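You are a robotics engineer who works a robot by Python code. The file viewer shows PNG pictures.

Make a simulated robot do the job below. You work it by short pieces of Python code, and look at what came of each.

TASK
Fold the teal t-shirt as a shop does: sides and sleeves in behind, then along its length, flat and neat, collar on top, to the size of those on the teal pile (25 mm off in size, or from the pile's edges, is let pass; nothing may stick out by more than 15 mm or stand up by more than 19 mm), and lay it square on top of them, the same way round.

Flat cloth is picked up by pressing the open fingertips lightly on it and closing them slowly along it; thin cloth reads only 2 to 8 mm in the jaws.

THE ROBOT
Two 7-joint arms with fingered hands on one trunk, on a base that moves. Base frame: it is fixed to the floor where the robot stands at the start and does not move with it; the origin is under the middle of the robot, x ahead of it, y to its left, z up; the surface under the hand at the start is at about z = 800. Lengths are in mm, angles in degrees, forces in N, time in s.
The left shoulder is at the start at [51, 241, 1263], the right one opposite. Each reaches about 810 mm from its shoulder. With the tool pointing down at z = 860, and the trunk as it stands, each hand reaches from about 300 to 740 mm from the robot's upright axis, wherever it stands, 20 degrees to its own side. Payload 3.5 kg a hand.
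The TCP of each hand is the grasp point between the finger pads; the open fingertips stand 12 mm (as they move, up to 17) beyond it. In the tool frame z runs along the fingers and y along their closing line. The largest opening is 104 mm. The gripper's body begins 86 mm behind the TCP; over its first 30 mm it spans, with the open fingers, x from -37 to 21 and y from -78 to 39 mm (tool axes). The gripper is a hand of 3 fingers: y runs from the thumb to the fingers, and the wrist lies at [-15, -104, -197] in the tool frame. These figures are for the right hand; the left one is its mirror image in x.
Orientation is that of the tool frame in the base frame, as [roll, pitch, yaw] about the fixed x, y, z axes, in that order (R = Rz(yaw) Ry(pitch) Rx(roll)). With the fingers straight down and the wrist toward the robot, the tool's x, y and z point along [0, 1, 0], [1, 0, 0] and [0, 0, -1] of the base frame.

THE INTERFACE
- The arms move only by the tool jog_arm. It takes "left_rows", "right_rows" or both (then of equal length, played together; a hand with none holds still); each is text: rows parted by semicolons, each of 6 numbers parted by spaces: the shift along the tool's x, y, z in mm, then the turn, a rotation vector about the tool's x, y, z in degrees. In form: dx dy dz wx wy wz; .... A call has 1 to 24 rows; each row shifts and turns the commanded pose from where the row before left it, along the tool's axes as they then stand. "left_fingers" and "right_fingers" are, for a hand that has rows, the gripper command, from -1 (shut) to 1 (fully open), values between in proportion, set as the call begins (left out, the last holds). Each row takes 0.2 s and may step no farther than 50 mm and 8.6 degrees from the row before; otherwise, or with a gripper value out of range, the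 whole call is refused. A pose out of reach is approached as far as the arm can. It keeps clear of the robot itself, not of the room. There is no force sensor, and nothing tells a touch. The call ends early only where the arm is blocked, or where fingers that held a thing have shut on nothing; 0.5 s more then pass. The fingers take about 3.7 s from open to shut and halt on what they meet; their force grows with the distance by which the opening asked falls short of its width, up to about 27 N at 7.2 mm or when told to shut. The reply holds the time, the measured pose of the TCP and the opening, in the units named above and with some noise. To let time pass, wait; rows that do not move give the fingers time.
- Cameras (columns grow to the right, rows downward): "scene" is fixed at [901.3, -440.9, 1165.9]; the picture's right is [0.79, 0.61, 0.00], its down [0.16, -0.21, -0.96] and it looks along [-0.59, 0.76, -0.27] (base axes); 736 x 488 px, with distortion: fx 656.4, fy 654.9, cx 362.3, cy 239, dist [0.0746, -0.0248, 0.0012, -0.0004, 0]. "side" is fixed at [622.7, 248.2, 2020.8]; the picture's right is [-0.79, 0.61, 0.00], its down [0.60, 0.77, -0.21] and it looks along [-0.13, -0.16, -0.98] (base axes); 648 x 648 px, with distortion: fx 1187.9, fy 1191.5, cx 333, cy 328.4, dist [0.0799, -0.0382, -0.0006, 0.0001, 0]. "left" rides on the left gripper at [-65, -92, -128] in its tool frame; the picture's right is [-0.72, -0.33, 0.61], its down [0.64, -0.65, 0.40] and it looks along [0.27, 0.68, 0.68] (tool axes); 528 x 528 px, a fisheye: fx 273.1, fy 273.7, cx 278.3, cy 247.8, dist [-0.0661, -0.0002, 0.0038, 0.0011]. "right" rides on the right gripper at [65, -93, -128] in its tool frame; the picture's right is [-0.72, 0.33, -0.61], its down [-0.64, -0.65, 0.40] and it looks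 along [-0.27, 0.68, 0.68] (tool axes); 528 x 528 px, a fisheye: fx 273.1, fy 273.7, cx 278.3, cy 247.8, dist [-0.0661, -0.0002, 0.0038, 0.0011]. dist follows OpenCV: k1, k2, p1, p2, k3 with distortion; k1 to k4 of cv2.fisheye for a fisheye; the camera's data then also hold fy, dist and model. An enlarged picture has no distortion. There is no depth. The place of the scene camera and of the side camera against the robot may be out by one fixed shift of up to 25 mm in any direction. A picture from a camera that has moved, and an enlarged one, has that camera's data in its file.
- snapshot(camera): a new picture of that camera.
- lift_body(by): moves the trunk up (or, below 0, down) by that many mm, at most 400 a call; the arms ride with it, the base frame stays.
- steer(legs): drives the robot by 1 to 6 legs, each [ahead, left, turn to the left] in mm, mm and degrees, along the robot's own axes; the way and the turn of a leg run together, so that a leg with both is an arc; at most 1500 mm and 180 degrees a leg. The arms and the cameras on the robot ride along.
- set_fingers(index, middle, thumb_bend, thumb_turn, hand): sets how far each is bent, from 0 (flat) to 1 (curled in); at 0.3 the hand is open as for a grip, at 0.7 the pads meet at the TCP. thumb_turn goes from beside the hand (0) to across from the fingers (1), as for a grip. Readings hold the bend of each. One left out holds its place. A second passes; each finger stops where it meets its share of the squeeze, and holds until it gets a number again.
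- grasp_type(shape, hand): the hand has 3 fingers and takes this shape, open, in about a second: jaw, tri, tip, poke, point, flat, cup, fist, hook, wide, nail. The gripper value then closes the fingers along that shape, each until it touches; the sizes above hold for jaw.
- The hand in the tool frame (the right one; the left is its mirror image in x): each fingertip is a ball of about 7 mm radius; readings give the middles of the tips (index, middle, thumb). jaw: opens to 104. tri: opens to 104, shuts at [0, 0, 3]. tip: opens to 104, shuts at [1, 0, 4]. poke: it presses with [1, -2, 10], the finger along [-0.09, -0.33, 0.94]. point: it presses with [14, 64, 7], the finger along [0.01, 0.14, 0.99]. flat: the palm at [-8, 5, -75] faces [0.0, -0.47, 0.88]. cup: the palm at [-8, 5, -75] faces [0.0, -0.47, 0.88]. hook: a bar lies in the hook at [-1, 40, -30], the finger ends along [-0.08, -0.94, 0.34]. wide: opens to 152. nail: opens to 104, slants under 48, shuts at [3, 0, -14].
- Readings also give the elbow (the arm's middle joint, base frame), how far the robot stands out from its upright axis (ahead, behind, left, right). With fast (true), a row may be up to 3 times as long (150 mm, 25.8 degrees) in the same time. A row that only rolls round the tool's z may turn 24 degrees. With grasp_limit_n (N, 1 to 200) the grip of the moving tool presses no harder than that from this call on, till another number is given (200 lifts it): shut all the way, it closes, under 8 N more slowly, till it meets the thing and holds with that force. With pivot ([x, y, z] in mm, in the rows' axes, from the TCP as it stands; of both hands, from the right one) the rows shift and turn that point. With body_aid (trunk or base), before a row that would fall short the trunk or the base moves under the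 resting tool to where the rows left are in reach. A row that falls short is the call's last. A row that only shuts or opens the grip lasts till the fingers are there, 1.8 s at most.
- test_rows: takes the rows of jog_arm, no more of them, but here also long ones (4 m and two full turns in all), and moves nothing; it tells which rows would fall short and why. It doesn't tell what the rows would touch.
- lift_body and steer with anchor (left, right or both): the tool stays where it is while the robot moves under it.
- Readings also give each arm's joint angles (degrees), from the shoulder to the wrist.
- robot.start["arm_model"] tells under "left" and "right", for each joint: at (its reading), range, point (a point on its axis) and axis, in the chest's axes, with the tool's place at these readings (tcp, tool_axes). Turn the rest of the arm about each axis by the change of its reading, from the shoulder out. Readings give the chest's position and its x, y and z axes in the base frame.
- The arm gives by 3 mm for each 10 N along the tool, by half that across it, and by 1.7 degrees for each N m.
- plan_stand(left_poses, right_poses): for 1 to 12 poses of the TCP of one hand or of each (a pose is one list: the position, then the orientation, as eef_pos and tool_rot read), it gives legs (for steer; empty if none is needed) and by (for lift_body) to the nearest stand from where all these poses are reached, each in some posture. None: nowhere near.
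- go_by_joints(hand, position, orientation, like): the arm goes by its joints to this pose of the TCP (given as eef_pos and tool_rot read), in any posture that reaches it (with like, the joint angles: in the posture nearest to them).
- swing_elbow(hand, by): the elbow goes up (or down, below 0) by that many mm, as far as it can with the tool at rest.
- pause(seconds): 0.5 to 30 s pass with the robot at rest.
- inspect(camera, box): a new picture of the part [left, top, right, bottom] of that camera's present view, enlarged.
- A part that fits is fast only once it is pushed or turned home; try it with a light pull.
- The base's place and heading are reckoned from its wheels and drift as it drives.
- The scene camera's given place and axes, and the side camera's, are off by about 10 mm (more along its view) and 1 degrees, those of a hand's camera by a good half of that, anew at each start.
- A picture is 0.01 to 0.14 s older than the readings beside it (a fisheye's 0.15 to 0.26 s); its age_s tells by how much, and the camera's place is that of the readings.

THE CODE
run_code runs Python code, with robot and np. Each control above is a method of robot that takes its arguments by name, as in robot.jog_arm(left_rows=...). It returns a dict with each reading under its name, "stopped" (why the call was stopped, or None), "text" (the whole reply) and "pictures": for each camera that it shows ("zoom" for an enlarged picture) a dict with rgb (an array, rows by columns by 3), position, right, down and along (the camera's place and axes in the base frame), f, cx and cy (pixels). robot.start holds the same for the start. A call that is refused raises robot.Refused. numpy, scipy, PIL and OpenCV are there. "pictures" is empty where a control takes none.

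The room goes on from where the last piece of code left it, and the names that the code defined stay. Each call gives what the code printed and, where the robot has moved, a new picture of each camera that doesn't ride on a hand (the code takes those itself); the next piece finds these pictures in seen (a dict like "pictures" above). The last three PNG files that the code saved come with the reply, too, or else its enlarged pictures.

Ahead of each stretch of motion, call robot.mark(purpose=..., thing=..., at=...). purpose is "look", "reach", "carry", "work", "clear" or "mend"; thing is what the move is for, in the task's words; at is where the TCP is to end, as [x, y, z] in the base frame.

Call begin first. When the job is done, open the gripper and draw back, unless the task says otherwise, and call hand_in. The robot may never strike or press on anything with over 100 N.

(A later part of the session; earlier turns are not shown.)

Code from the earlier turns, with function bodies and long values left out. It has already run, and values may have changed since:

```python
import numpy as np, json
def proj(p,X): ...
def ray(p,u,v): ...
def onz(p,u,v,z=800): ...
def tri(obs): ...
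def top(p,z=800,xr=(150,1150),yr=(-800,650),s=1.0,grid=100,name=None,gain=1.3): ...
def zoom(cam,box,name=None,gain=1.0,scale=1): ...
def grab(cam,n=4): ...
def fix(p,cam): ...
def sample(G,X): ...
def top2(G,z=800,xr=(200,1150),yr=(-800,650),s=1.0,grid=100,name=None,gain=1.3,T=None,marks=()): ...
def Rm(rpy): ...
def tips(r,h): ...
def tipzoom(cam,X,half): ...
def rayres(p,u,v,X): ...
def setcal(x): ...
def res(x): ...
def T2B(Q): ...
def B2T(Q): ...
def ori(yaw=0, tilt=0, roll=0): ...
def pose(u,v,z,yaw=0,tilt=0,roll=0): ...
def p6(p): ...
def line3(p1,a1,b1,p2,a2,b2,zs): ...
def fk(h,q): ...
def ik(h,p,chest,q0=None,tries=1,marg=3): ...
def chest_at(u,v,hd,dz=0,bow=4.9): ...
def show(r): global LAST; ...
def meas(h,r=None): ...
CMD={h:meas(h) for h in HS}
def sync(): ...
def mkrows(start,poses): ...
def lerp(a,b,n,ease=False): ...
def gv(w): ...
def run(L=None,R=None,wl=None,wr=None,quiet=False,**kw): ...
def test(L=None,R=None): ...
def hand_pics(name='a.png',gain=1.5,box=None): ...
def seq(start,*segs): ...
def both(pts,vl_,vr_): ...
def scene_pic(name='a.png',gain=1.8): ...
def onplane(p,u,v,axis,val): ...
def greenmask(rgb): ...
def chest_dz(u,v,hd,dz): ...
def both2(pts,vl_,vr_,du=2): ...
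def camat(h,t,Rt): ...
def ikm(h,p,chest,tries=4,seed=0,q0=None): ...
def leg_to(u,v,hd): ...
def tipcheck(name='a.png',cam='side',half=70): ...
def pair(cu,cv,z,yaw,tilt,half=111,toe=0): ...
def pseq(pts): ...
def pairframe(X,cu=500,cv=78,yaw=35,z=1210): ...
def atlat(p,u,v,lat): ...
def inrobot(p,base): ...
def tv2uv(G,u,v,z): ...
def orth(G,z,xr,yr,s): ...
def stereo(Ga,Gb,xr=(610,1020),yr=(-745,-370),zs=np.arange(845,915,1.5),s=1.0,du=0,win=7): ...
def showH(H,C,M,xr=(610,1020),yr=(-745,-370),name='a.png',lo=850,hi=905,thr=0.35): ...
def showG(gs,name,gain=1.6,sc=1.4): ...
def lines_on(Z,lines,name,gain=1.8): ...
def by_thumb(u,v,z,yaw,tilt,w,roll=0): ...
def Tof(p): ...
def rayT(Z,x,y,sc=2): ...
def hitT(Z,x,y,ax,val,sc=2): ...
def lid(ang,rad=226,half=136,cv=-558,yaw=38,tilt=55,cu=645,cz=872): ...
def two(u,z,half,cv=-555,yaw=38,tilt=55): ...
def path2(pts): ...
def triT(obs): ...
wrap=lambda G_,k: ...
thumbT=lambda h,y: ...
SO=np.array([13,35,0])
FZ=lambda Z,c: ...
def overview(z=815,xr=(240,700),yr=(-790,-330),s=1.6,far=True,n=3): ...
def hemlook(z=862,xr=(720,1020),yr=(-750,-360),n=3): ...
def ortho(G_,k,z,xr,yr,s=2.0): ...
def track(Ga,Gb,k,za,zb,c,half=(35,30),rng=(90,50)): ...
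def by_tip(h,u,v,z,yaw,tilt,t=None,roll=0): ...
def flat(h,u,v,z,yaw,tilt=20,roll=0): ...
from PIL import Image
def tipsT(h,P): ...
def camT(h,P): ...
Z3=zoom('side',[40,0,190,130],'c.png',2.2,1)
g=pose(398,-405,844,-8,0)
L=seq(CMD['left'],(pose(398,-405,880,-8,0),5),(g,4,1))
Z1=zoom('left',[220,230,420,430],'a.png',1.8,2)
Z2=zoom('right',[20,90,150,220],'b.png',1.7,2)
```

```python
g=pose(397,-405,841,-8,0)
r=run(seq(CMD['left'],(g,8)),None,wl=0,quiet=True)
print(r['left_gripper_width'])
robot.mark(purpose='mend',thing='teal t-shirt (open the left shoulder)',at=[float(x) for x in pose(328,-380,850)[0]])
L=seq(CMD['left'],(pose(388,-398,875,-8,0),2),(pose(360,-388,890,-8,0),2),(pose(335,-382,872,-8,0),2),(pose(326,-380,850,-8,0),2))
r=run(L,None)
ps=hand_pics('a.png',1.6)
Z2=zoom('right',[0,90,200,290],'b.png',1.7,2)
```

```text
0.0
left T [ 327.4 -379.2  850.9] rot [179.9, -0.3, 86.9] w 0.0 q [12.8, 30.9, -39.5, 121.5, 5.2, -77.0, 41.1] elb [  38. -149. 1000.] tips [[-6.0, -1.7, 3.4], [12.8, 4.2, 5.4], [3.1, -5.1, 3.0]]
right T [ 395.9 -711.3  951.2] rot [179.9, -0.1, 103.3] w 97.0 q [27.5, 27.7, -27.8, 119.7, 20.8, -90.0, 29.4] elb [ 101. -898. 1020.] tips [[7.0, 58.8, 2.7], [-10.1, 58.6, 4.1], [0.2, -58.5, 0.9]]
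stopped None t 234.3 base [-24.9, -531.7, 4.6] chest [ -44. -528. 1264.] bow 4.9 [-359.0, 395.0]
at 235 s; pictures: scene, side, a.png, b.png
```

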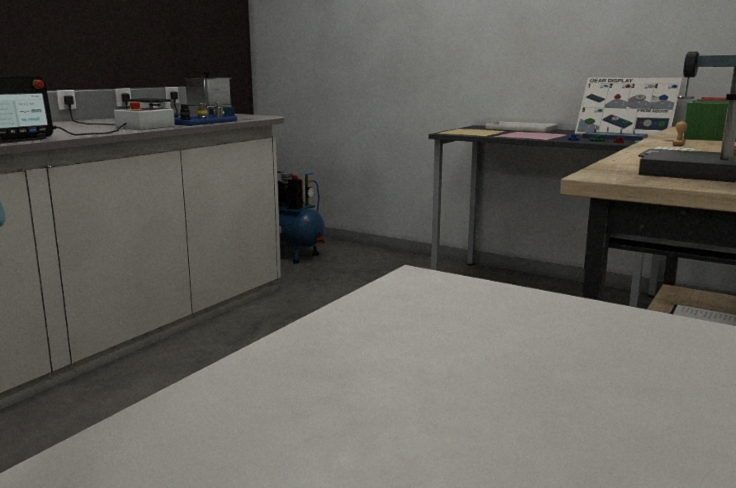

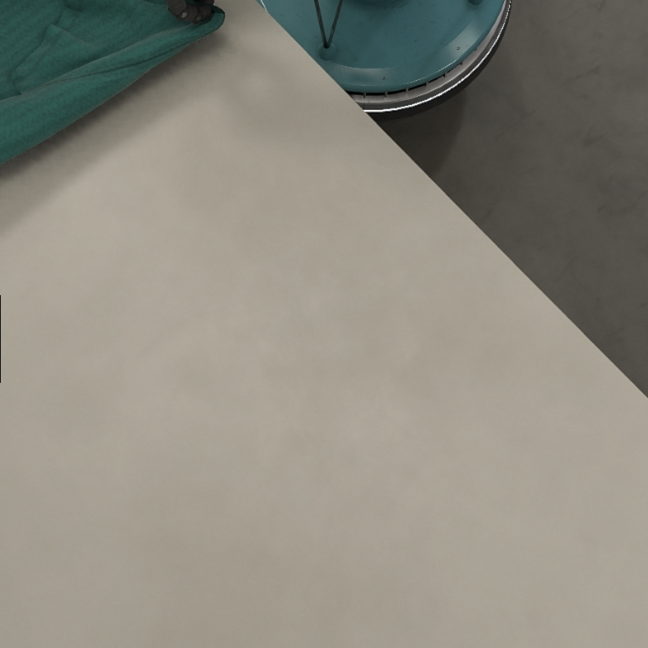

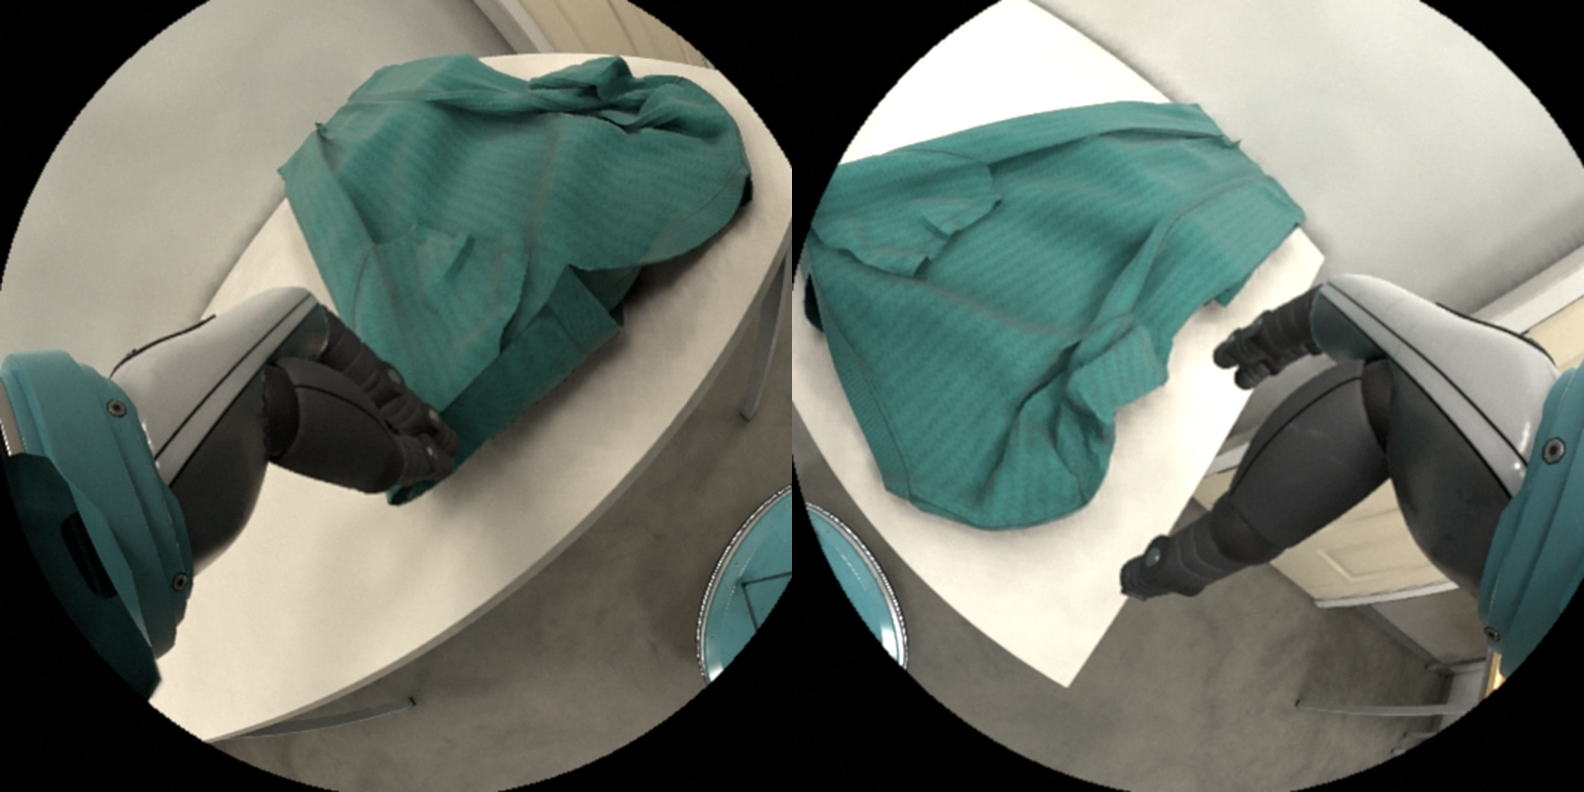

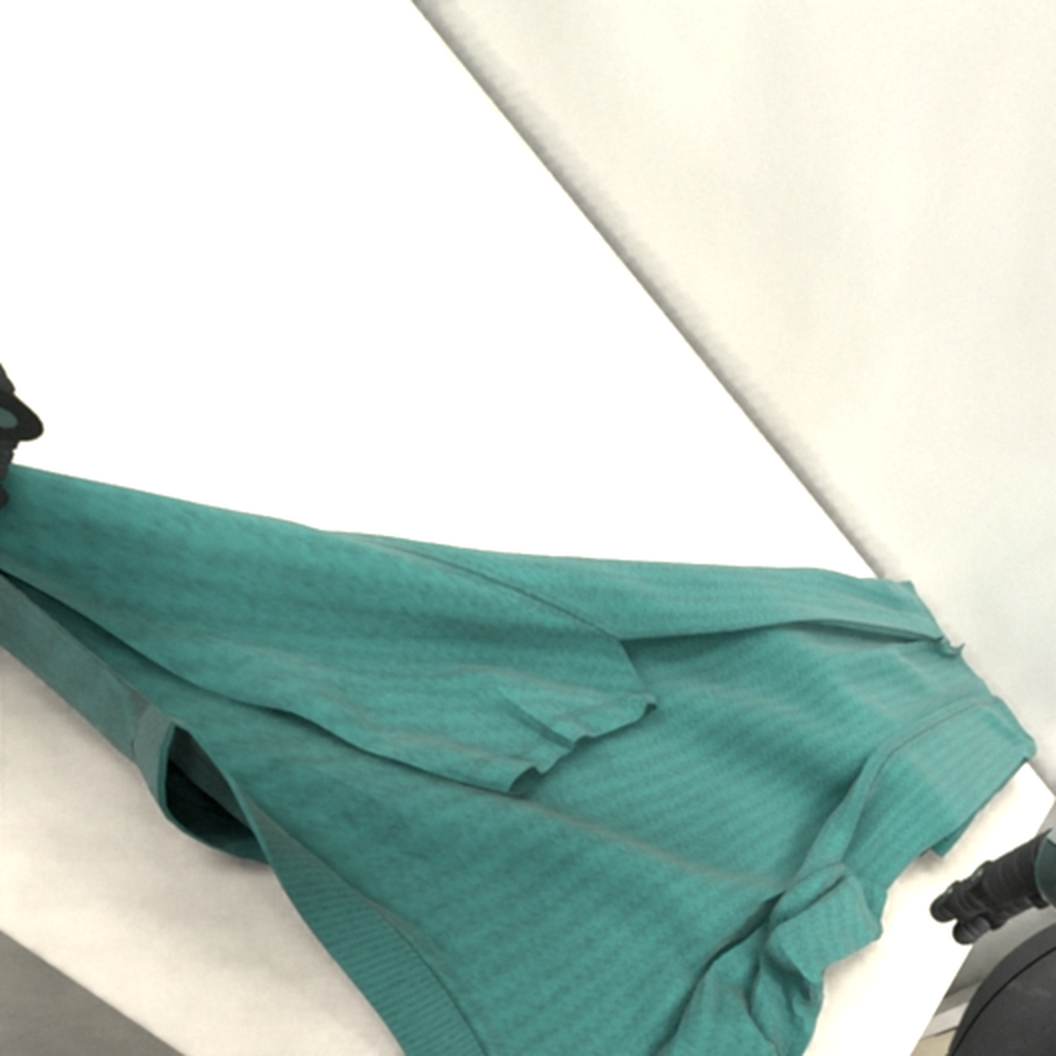

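```python
G=overview(z=812,xr=(250,700),yr=(-790,-330),far=False)
ZL=zoom('left',[240,120,460,340],'c.png',1.8,2)
```

```text
at 239 s; pictures: b.png, a.png, c.png
```

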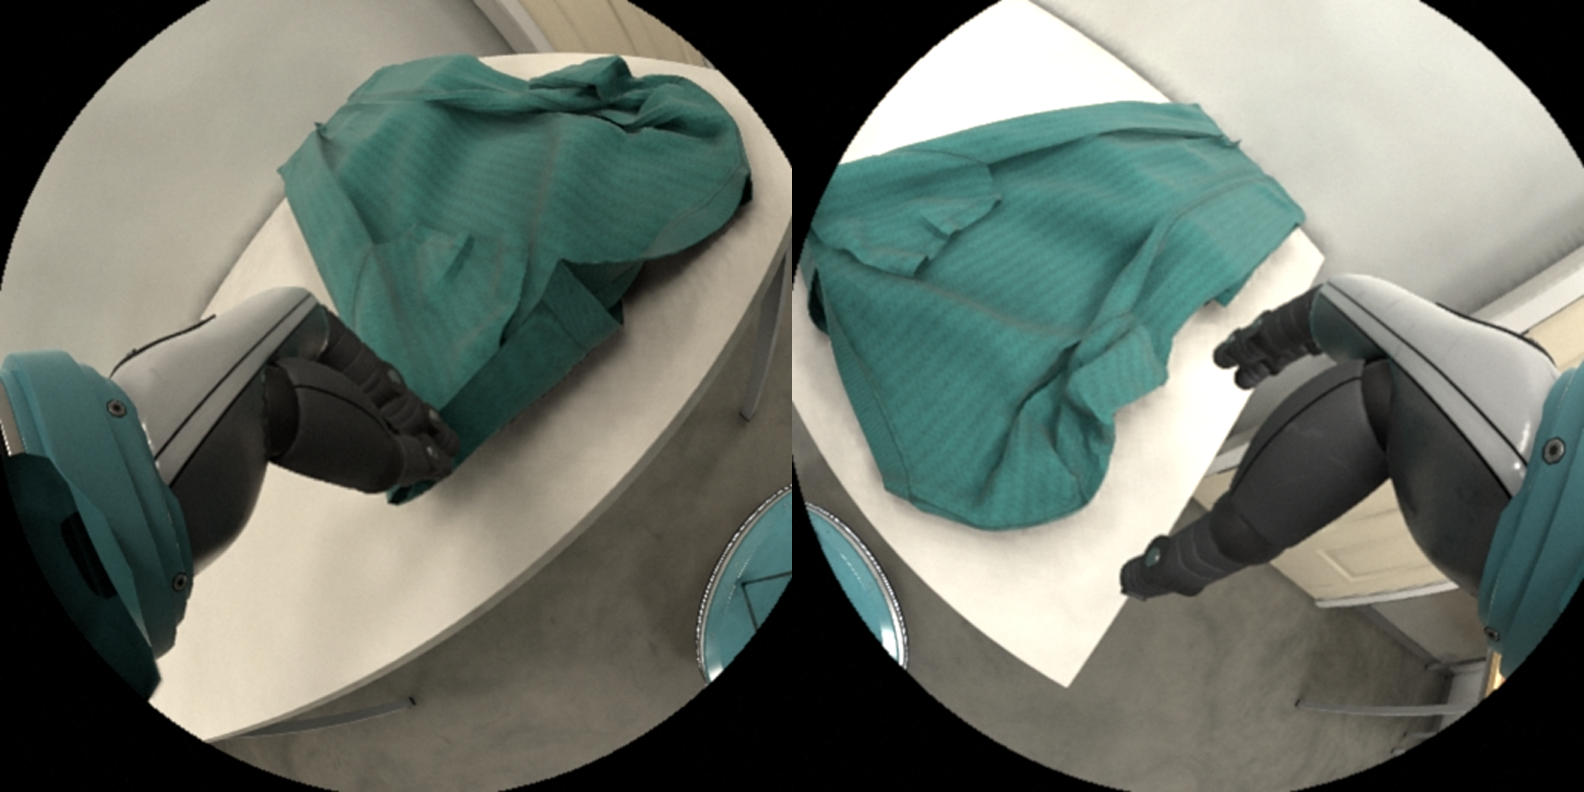

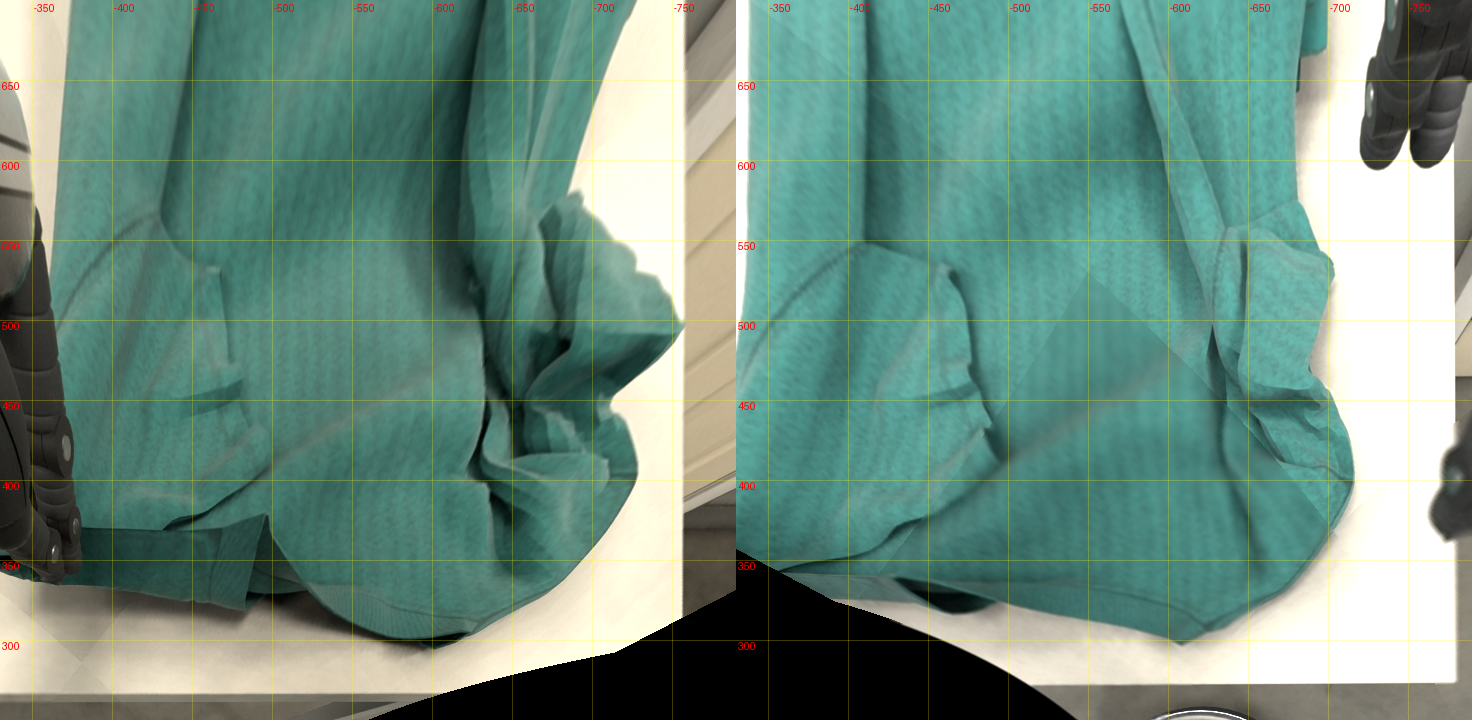

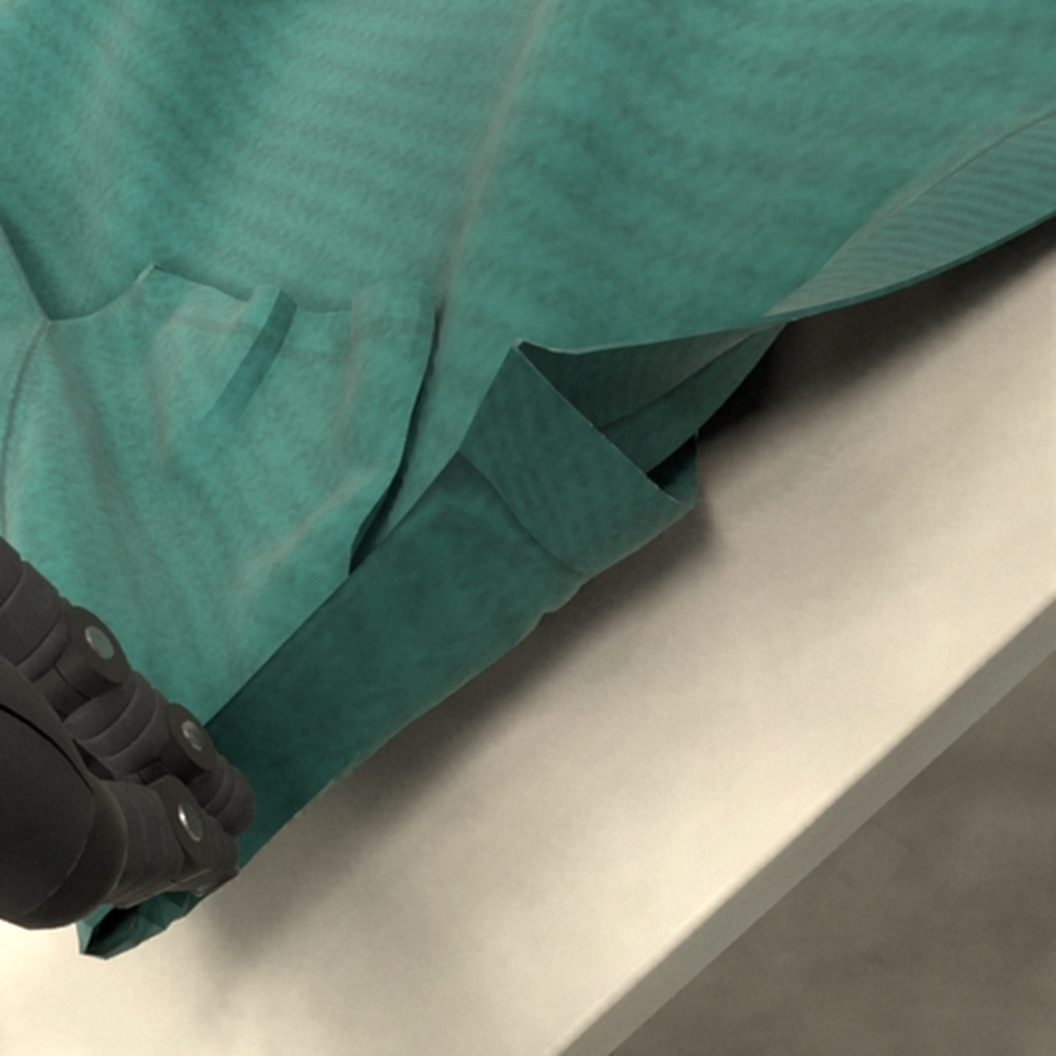

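```python
ZR_=zoom('right',[0,130,100,240],'c.png',1.7,2)
l1=pose(326,-384,845,-20,14); l2=pose(322,-390,826,-22,25)
R=seq(CMD['right'],(pose(378,-500,905,52,0),7),(pose(370,-482,868,56,0),2),(pose(366,-480,842,56,0),2))
L=seq(CMD['left'],(l1,7),(l1,4))
R2=seq(R[-1],(pose(335,-480,834,56,0),2),(pose(303,-480,821,56,0),2),(pose(286,-480,816.5,56,0),2))
L2=seq(l1,(l2,6))
test(L+L2,R+R2)
for P in [R[-1],R2[-1]]: print(camT('right',P))
print(camT('left',l1),camT('left',l2))
```

```text
every row is in reach
left fingertips at the last pose, as now bent (base frame): [[354.0, -364.0, 824.0], [364.0, -347.0, 823.0], [354.0, -355.0, 822.0]]
right fingertips at the last pose, as now bent (base frame): [[352.0, -397.0, 815.0], [366.0, -405.0, 814.0], [301.0, -504.0, 817.0]]
[ 261. -520.  970.]
[ 181. -520.  944.]
[ 191. -404.  947.] [ 170. -399.  903.]
at 242 s; pictures: scene, side, c.png
```

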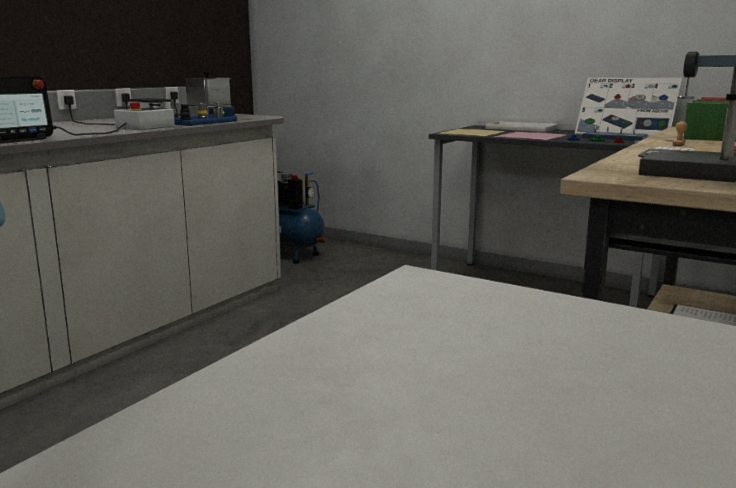

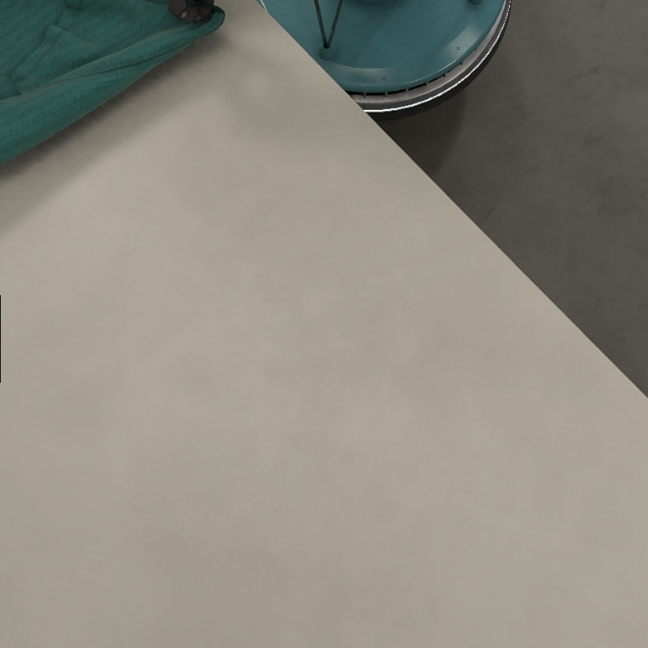

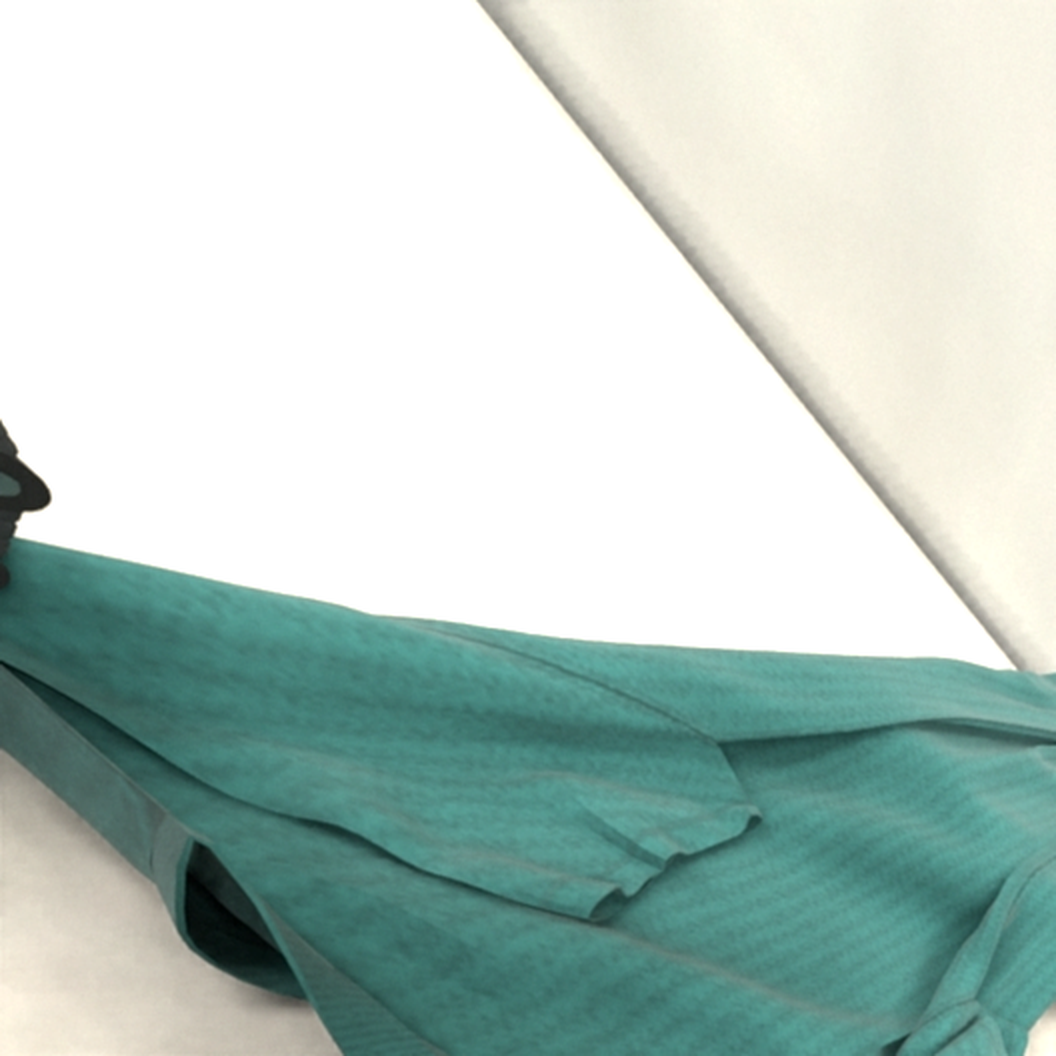

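```python
for n,a,b in [('tip',(520,343),(203,836)),('ribseam',(458,455),(166,810)),('foot',(692,508),(186,945)),('cuff up',(437,312),(600,920)),('notch',(295,305),(665,862)),('cuff low',(153,267),(760,820)),('armpit',(48,320),(722,745))]:
    print(n,triT([(ZL,*a,2),(ZR_,*b,2)]))
robot.mark(purpose='mend',thing='teal t-shirt (lay the left collar tip flat)',at=[float(x) for x in R2[-1][0]])
R=seq(CMD['right'],(pose(380,-500,905,52,0),8),(pose(374,-480,872,56,0),2),(pose(370,-478,846,56,0),2))
L=seq(CMD['left'],(l1,8),(l1,4))
r=run(L,R,wr=24)
ps=hand_pics('a.png',1.6)
```

```text
tip (array([ 329., -474.,  865.]), [0.4, 0.4])
ribseam (array([ 329., -458.,  857.]), [0.6, 0.6])
foot (array([ 311., -477.,  827.]), [0.3, 0.3])
cuff up (array([ 412., -495.,  805.]), [0.8, 0.8])
notch (array([ 456., -478.,  808.]), [2.2, 2.2])
cuff low (array([ 526., -465.,  808.]), [0.5, 0.5])
armpit (array([ 529., -428.,  826.]), [1.9, 1.9])
left T [ 327.1 -384.1  846.6] rot [166.0, -0.2, 75.5] w 0.0 q [4.9, 38.3, -39.9, 122.3, -1.4, -52.0, 39.4] elb [ 1.000e+00 -1.160e+02  1.015e+03] tips [[-6.0, -1.7, 3.4], [12.8, 4.2, 5.4], [3.1, -5.1, 3.0]]
right T [ 370.9 -477.9  847.5] rot [-179.9, -0.1, 151.2] w 24.7 q [35.9, 6.9, -52.1, 87.8, 31.4, -64.9, -4.2] elb [ 144. -783. 1013.] tips [[6.3, 19.7, 3.6], [-10.5, 20.4, 3.0], [-0.2, -20.0, 3.7]]
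stopped None t 244.4 base [-24.9, -531.7, 4.6] chest [ -44. -528. 1265.] bow 4.9 [-359.0, 395.0]
at 244 s; pictures: scene, side, a.png
```

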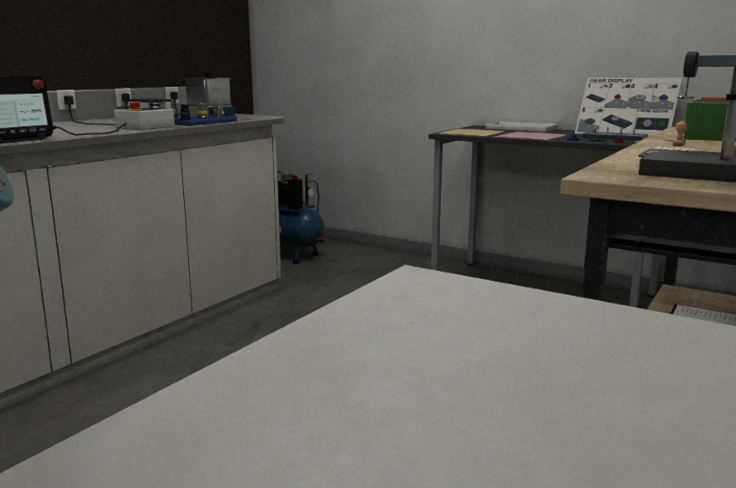

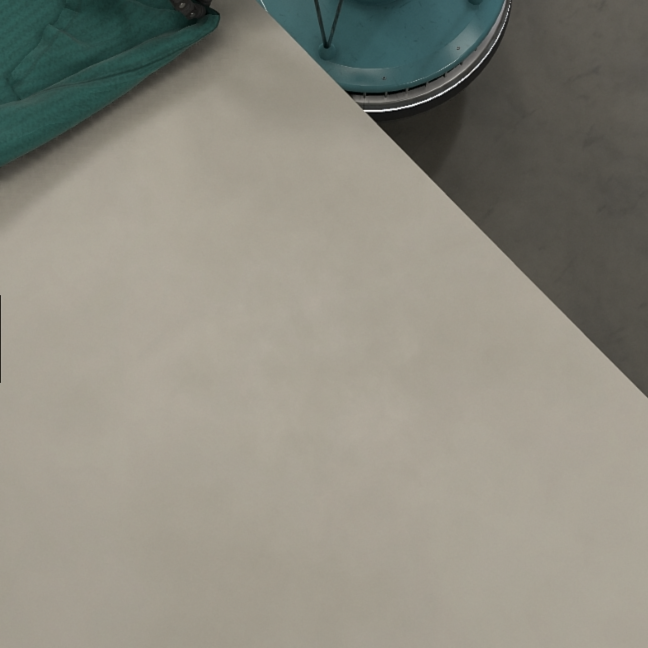

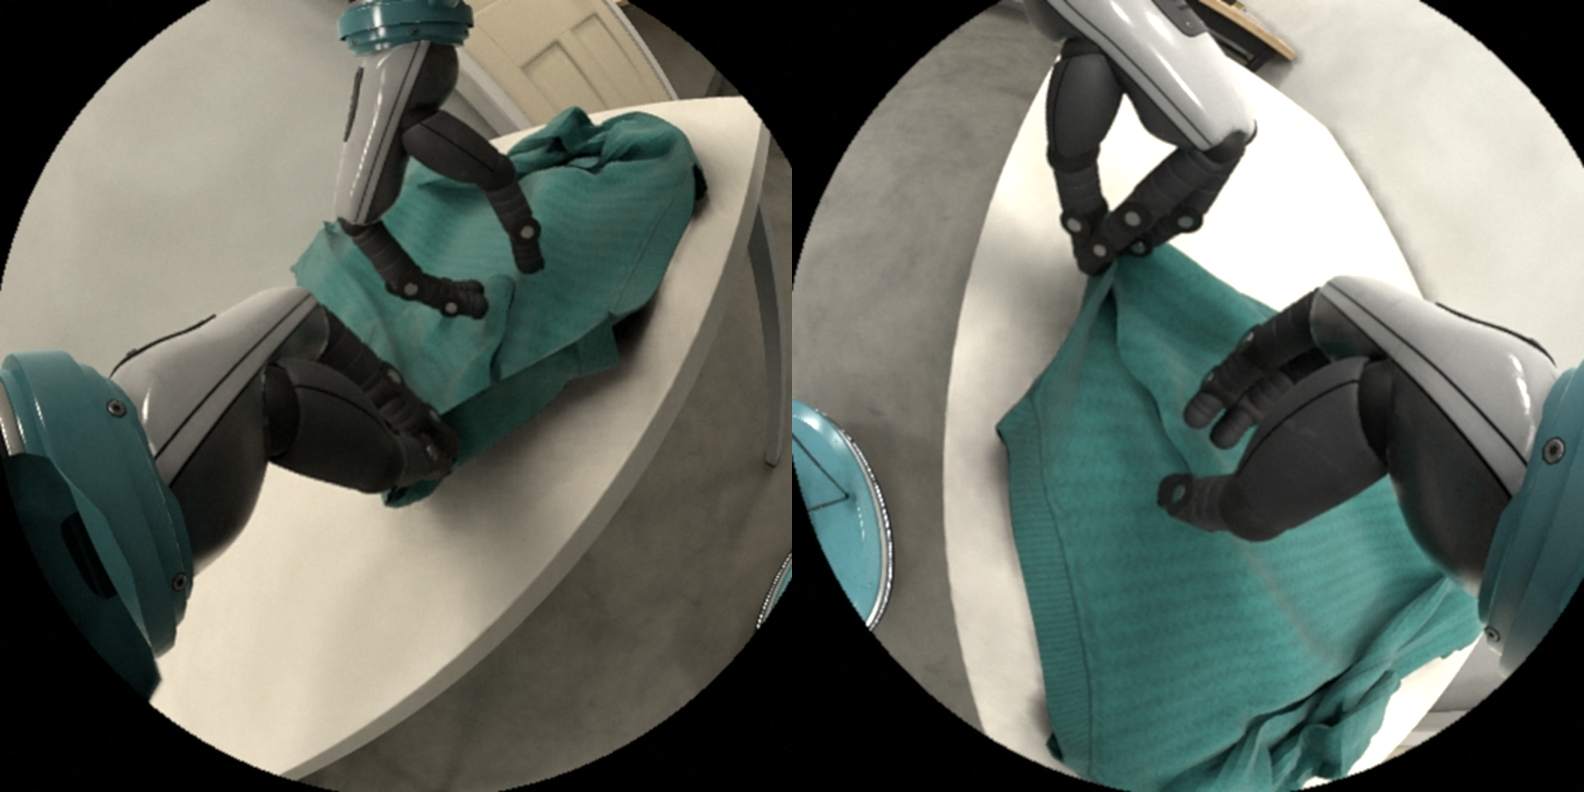

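```python
robot.mark(purpose='mend',thing='teal t-shirt (left sleeve cuff)',at=[float(x) for x in pose(470,-480,818)[0]])
R=seq(CMD['right'],(pose(470,-485,852,82,0),6,1))
l2=pose(324,-392,822,-22,25)
L=seq(CMD['left'],(l2,6,1))
test(L,R)
r=run(L,R,wr=30)
ps=hand_pics('a.png',1.6)
ZR=zoom('right',[150,220,370,440],'b.png',1.6,2)
ZL=zoom('left',[200,130,380,310],'c.png',1.8,2)
```

```text
every row is in reach
left fingertips at the last pose, as now bent (base frame): [[357.0, -366.0, 820.0], [367.0, -349.0, 820.0], [357.0, -357.0, 818.0]]
right fingertips at the last pose, as now bent (base frame): [[508.0, -421.0, 850.0], [525.0, -421.0, 850.0], [512.0, -460.0, 851.0]]
left T [ 325.  -391.4  823.2] rot [154.9, -0.2, 73.2] w 0.0 q [-4.5, 35.2, -36.5, 115.4, -18.5, -31.4, 45.8] elb [ -41. -127. 1006.] tips [[-6.0, -1.7, 3.4], [12.8, 2.5, 5.2], [3.1, -5.1, 3.0]]
right T [ 470.7 -484.3  853.9] rot [179.9, -0.2, 177.1] w 29.3 q [60.7, -5.5, -51.5, 35.6, 70.3, -60.8, -60.5] elb [ 230. -720. 1110.] tips [[5.4, 22.1, 4.1], [-11.2, 21.7, 3.9], [0.1, -23.7, 2.9]]
stopped None t 246.2 base [-24.9, -531.7, 4.6] chest [ -45. -528. 1264.] bow 4.9 [-359.0, 395.0]
at 246 s; pictures: scene, side, a.png, b.png, c.png
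```

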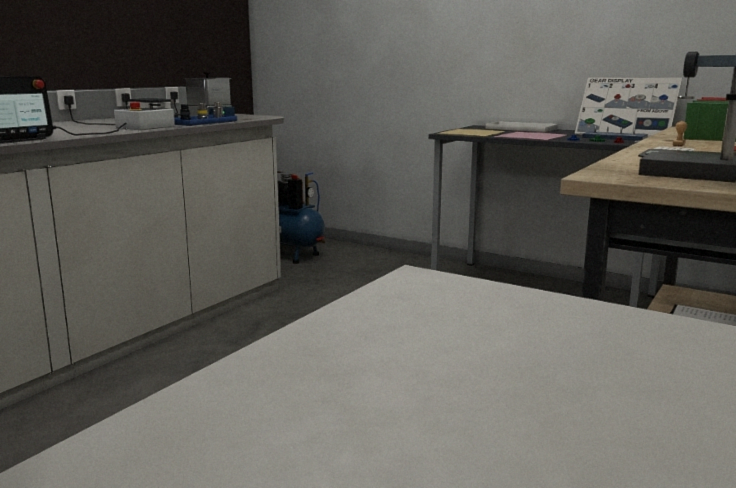

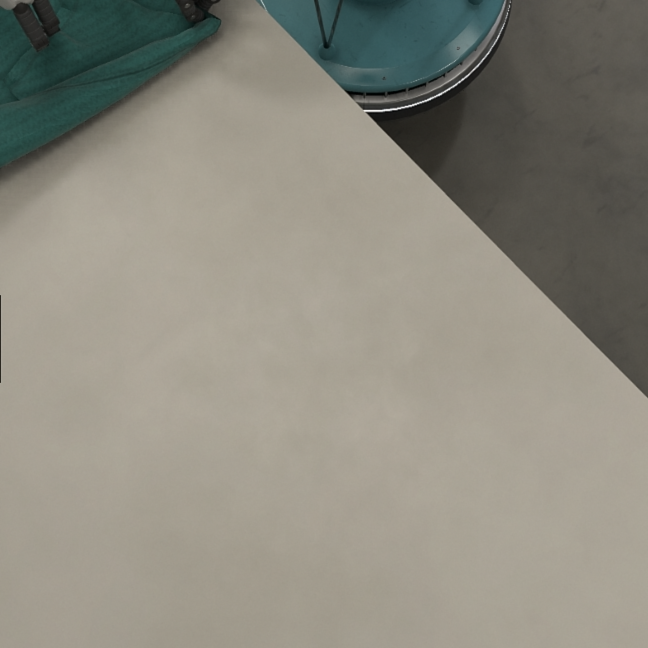

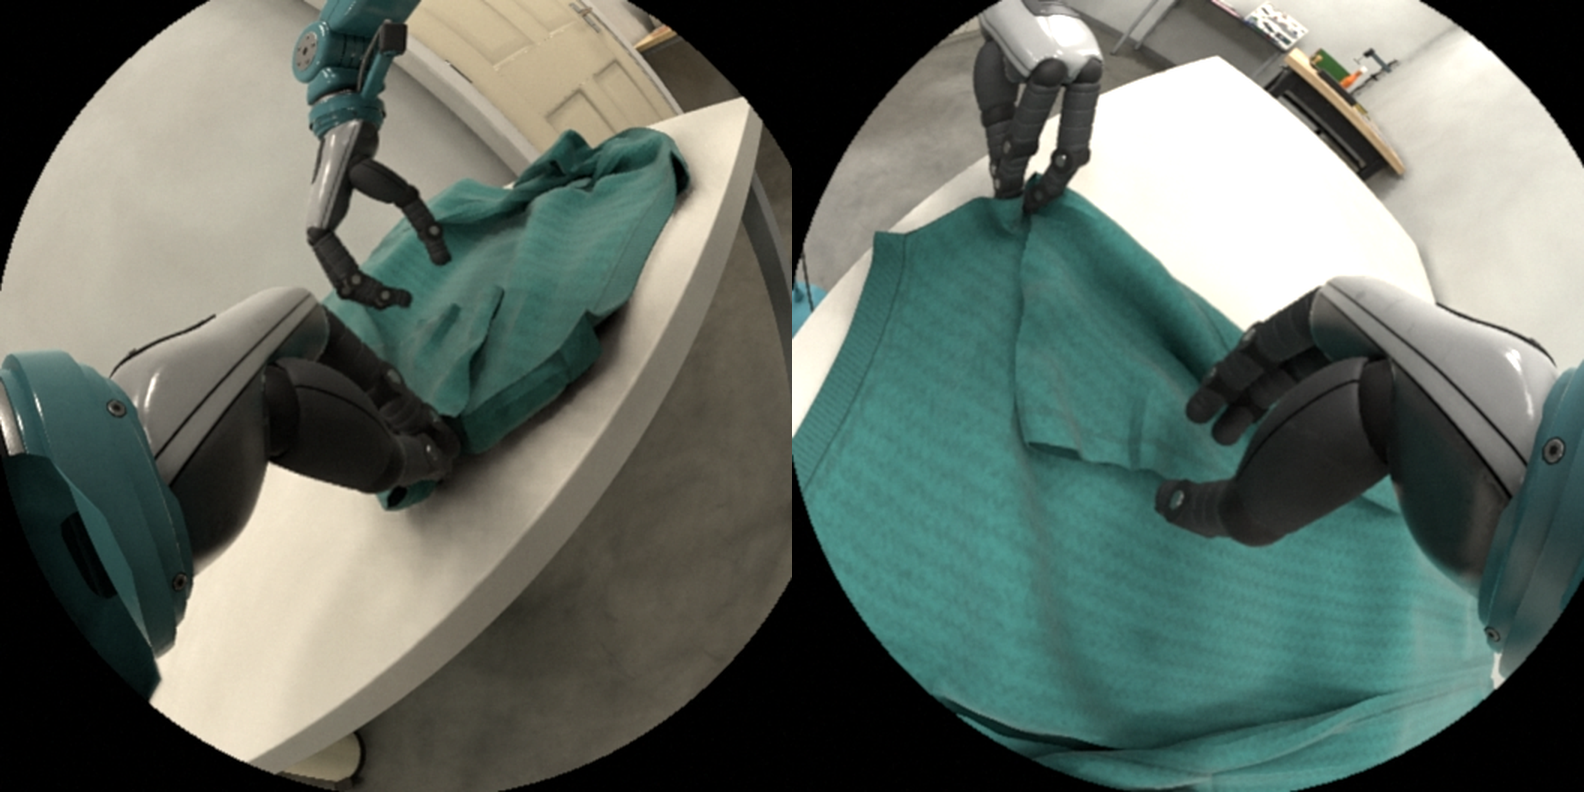

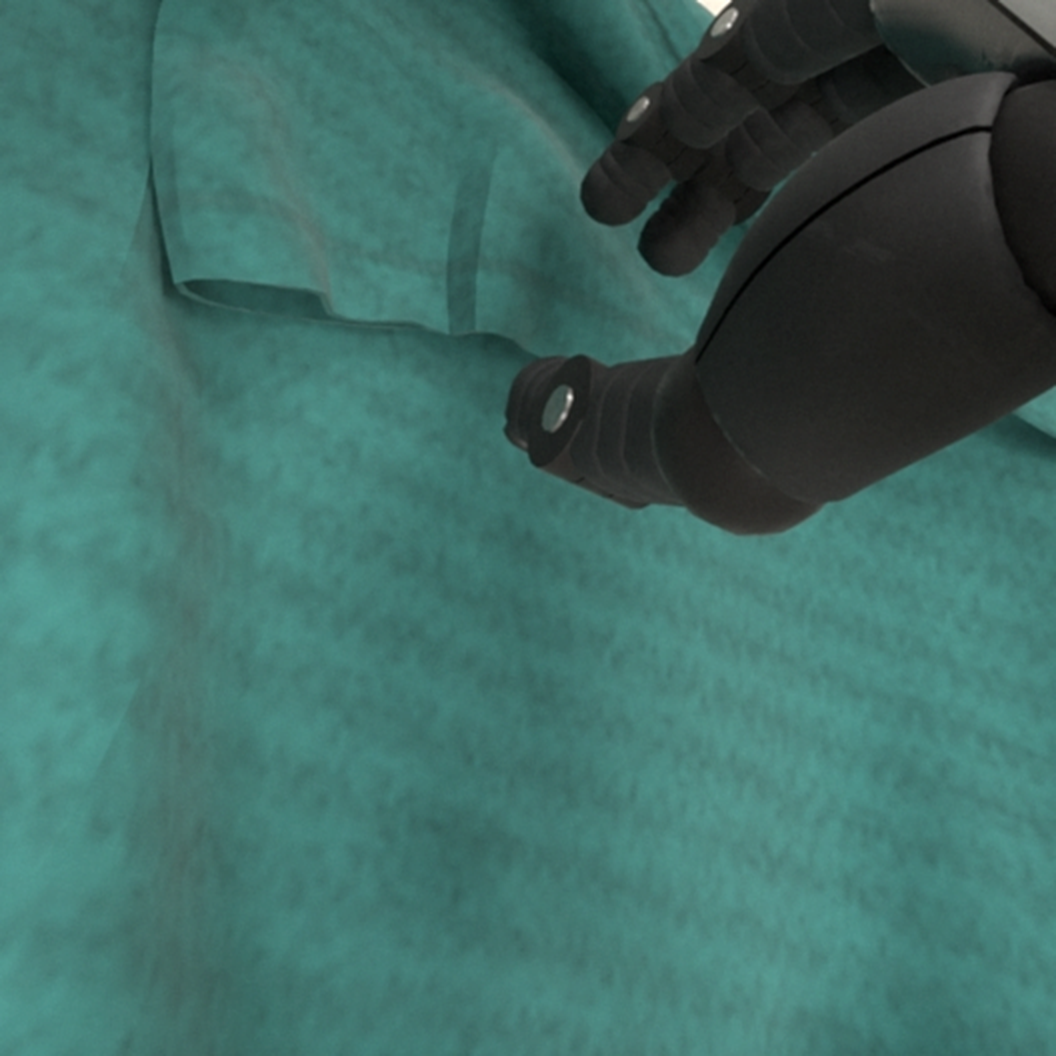

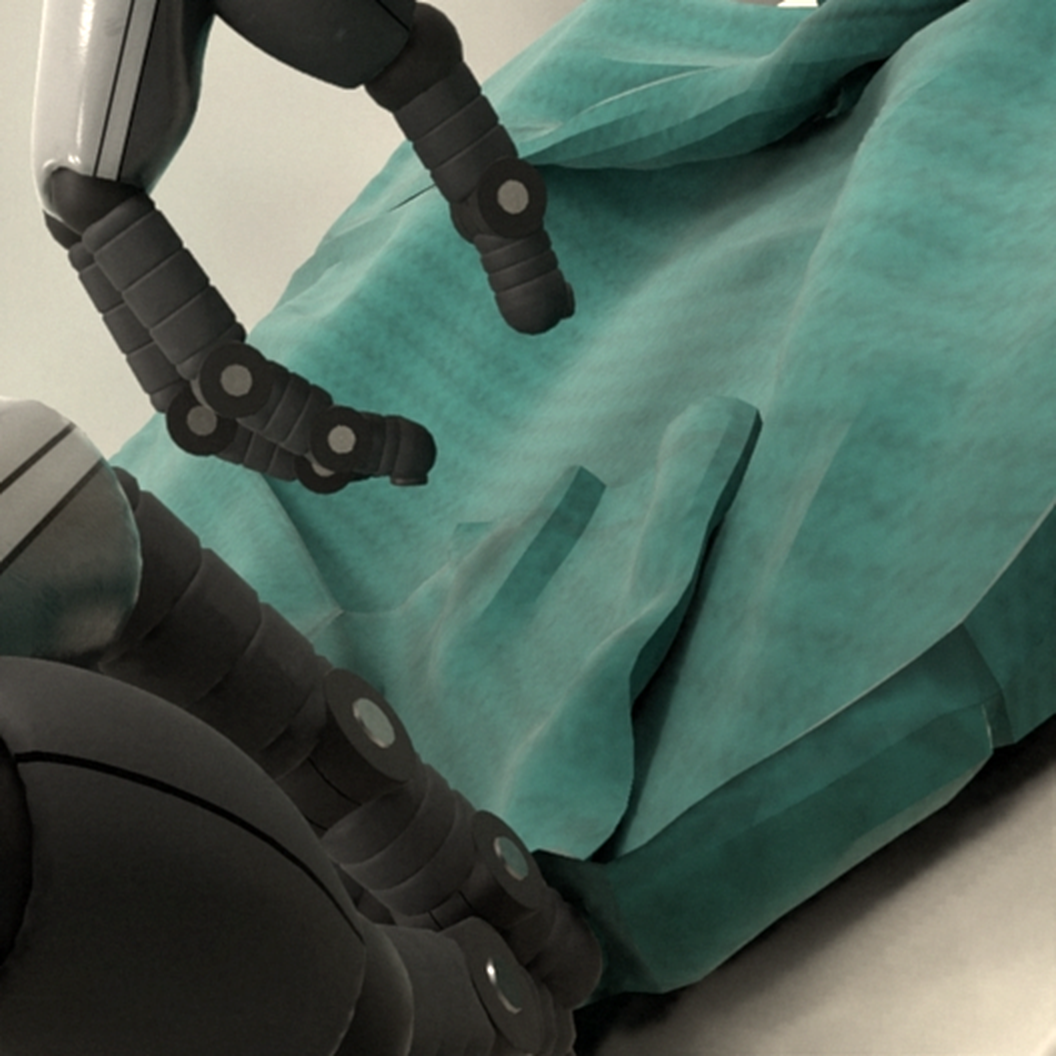

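```python
for n,a,b in [('ridge top',(582,466),(476,333)),('ridge foot',(605,486),(450,334)),('cuff up',(760,415),(178,286)),('cuff 2',(680,410),(322,291)),('ridge in',(487,600),(490,160))]:
    print(n,triT([(ZL,*a,2),(ZR,*b,2)]))
for x,y in [(178,286),(330,315),(450,334),(500,336),(535,356),(1050,435)]: print((x,y),hitT(ZR,x,y,2,810))
for yaw,tilt in [(82,0),(75,5),(70,8)]:
    test(None,seq(CMD['right'],(pose(466,-474,816,yaw,tilt),3),(pose(480,-520,900,yaw,tilt),4),(pose(520,-605,830,yaw,tilt),4)))
```

```text
ridge top (array([ 463., -486.,  813.]), [0.4, 0.4])
ridge foot (array([ 460., -486.,  807.]), [0.3, 0.3])
cuff up (array([ 409., -502.,  809.]), [0.8, 0.8])
cuff 2 (array([ 429., -497.,  817.]), [2.0, 2.0])
ridge in (array([ 451., -448.,  813.]), [0.6, 0.6])
(178, 286) [ 408. -503.  810.]
(330, 315) [ 435. -495.  810.]
(450, 334) [ 459. -487.  810.]
(500, 336) [ 470. -482.  810.]
(535, 356) [ 479. -482.  810.]
(1050, 435) [ 675. -416.  810.]
right hand would fall short: row 10, 11 (row 10: the arm is stretched; short by 4.0 mm and 0.0 degrees; the last pose is in reach with the trunk moved by -100.0 mm; with body_aid the robot looks for a place from which the rows are in reach)
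right fingertips at the last pose, as now bent (base frame): [[569.0, -533.0, 828.0], [586.0, -534.0, 828.0], [573.0, -579.0, 829.0]]
right hand would fall short: row 11 (row 11: the arm is stretched; short by 5.0 mm and 0.0 degrees; the last pose is in reach with the trunk moved by -100.0 mm; with body_aid the robot looks for a place from which the rows are in reach)
right fingertips at the last pose, as now bent (base frame): [[572.0, -532.0, 829.0], [588.0, -535.0, 829.0], [570.0, -578.0, 826.0]]
every row is in reach
right fingertips at the last pose, as now bent (base frame): [[573.0, -532.0, 831.0], [590.0, -537.0, 831.0], [568.0, -577.0, 825.0]]
at 246 s; pictures: scene, side
```

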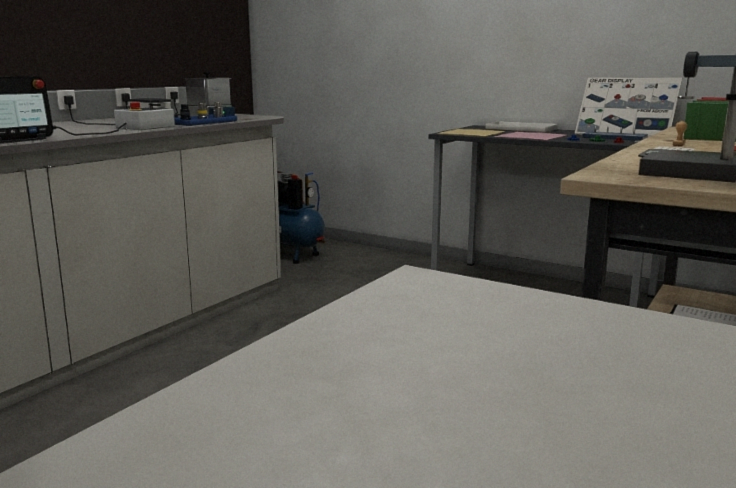

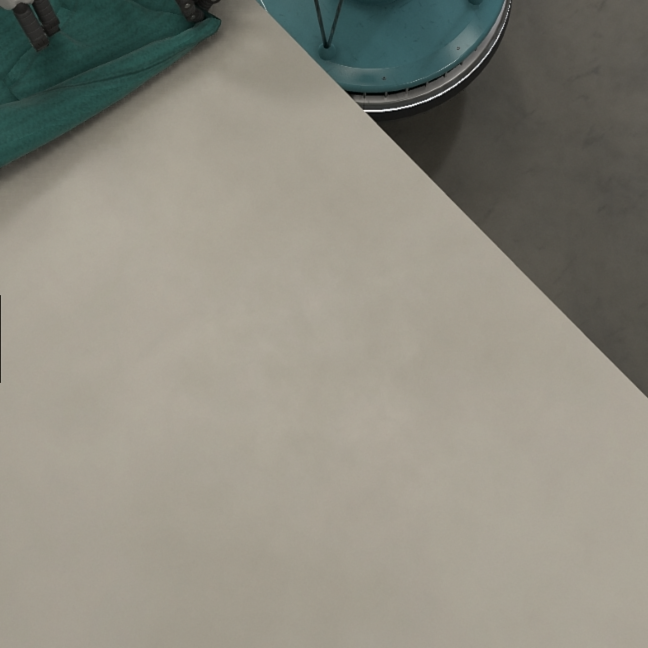

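```python
GA=grab('right',3)
r=run(seq(CMD['left'],(CMD['left'],3)),None,wl=26,quiet=True)
L=seq(CMD['left'],(pose(312,-386,850,-22,25),2),(pose(345,-335,905,-28,10),6,1))
R=seq(CMD['right'],(pose(462,-486,856,74,0),2),(pose(420,-484,848,14,0),8))
L=L+[L[-1]]*2
r=run(L,R,wl=40,wr=34)
GB=grab('right',3)
H,C,M=stereo(GA,GB,xr=(360,500),yr=(-540,-420),zs=np.arange(798,835,0.7),s=1.0,win=3)
showH(H,C,M,xr=(360,500),yr=(-540,-420),name='c.png',lo=800,hi=825)
Image.open('c.png').resize((840,980),Image.NEAREST).save('c.png')
ps=hand_pics('a.png',1.6)
ZR2=zoom('right',[190,230,350,390],'b.png',1.7,2)
```

```text
left T [ 346.  -334.8  906.9] rot [170.1, -0.1, 67.3] w 38.9 q [19.2, 55.9, -41.5, 126.6, 26.5, -51.0, 32.9] elb [  46.  -48. 1089.] tips [[-6.4, 26.8, 3.8], [11.1, 27.3, 4.1], [-0.1, -27.8, 3.5]]
right T [ 421.3 -483.7  849.8] rot [179.9, 0.1, 108.8] w 33.1 q [40.5, 0.9, -58.3, 81.0, 4.5, -72.8, 45.8] elb [ 162. -751. 1026.] tips [[5.7, 23.3, 3.5], [-10.9, 24.1, 3.7], [0.5, -24.2, 2.8]]
stopped None t 250.3 base [-24.9, -531.7, 4.6] chest [ -44. -528. 1264.] bow 4.9 [-359.0, 395.0]
at 250 s; pictures: scene, side, c.png, a.png, b.png
```

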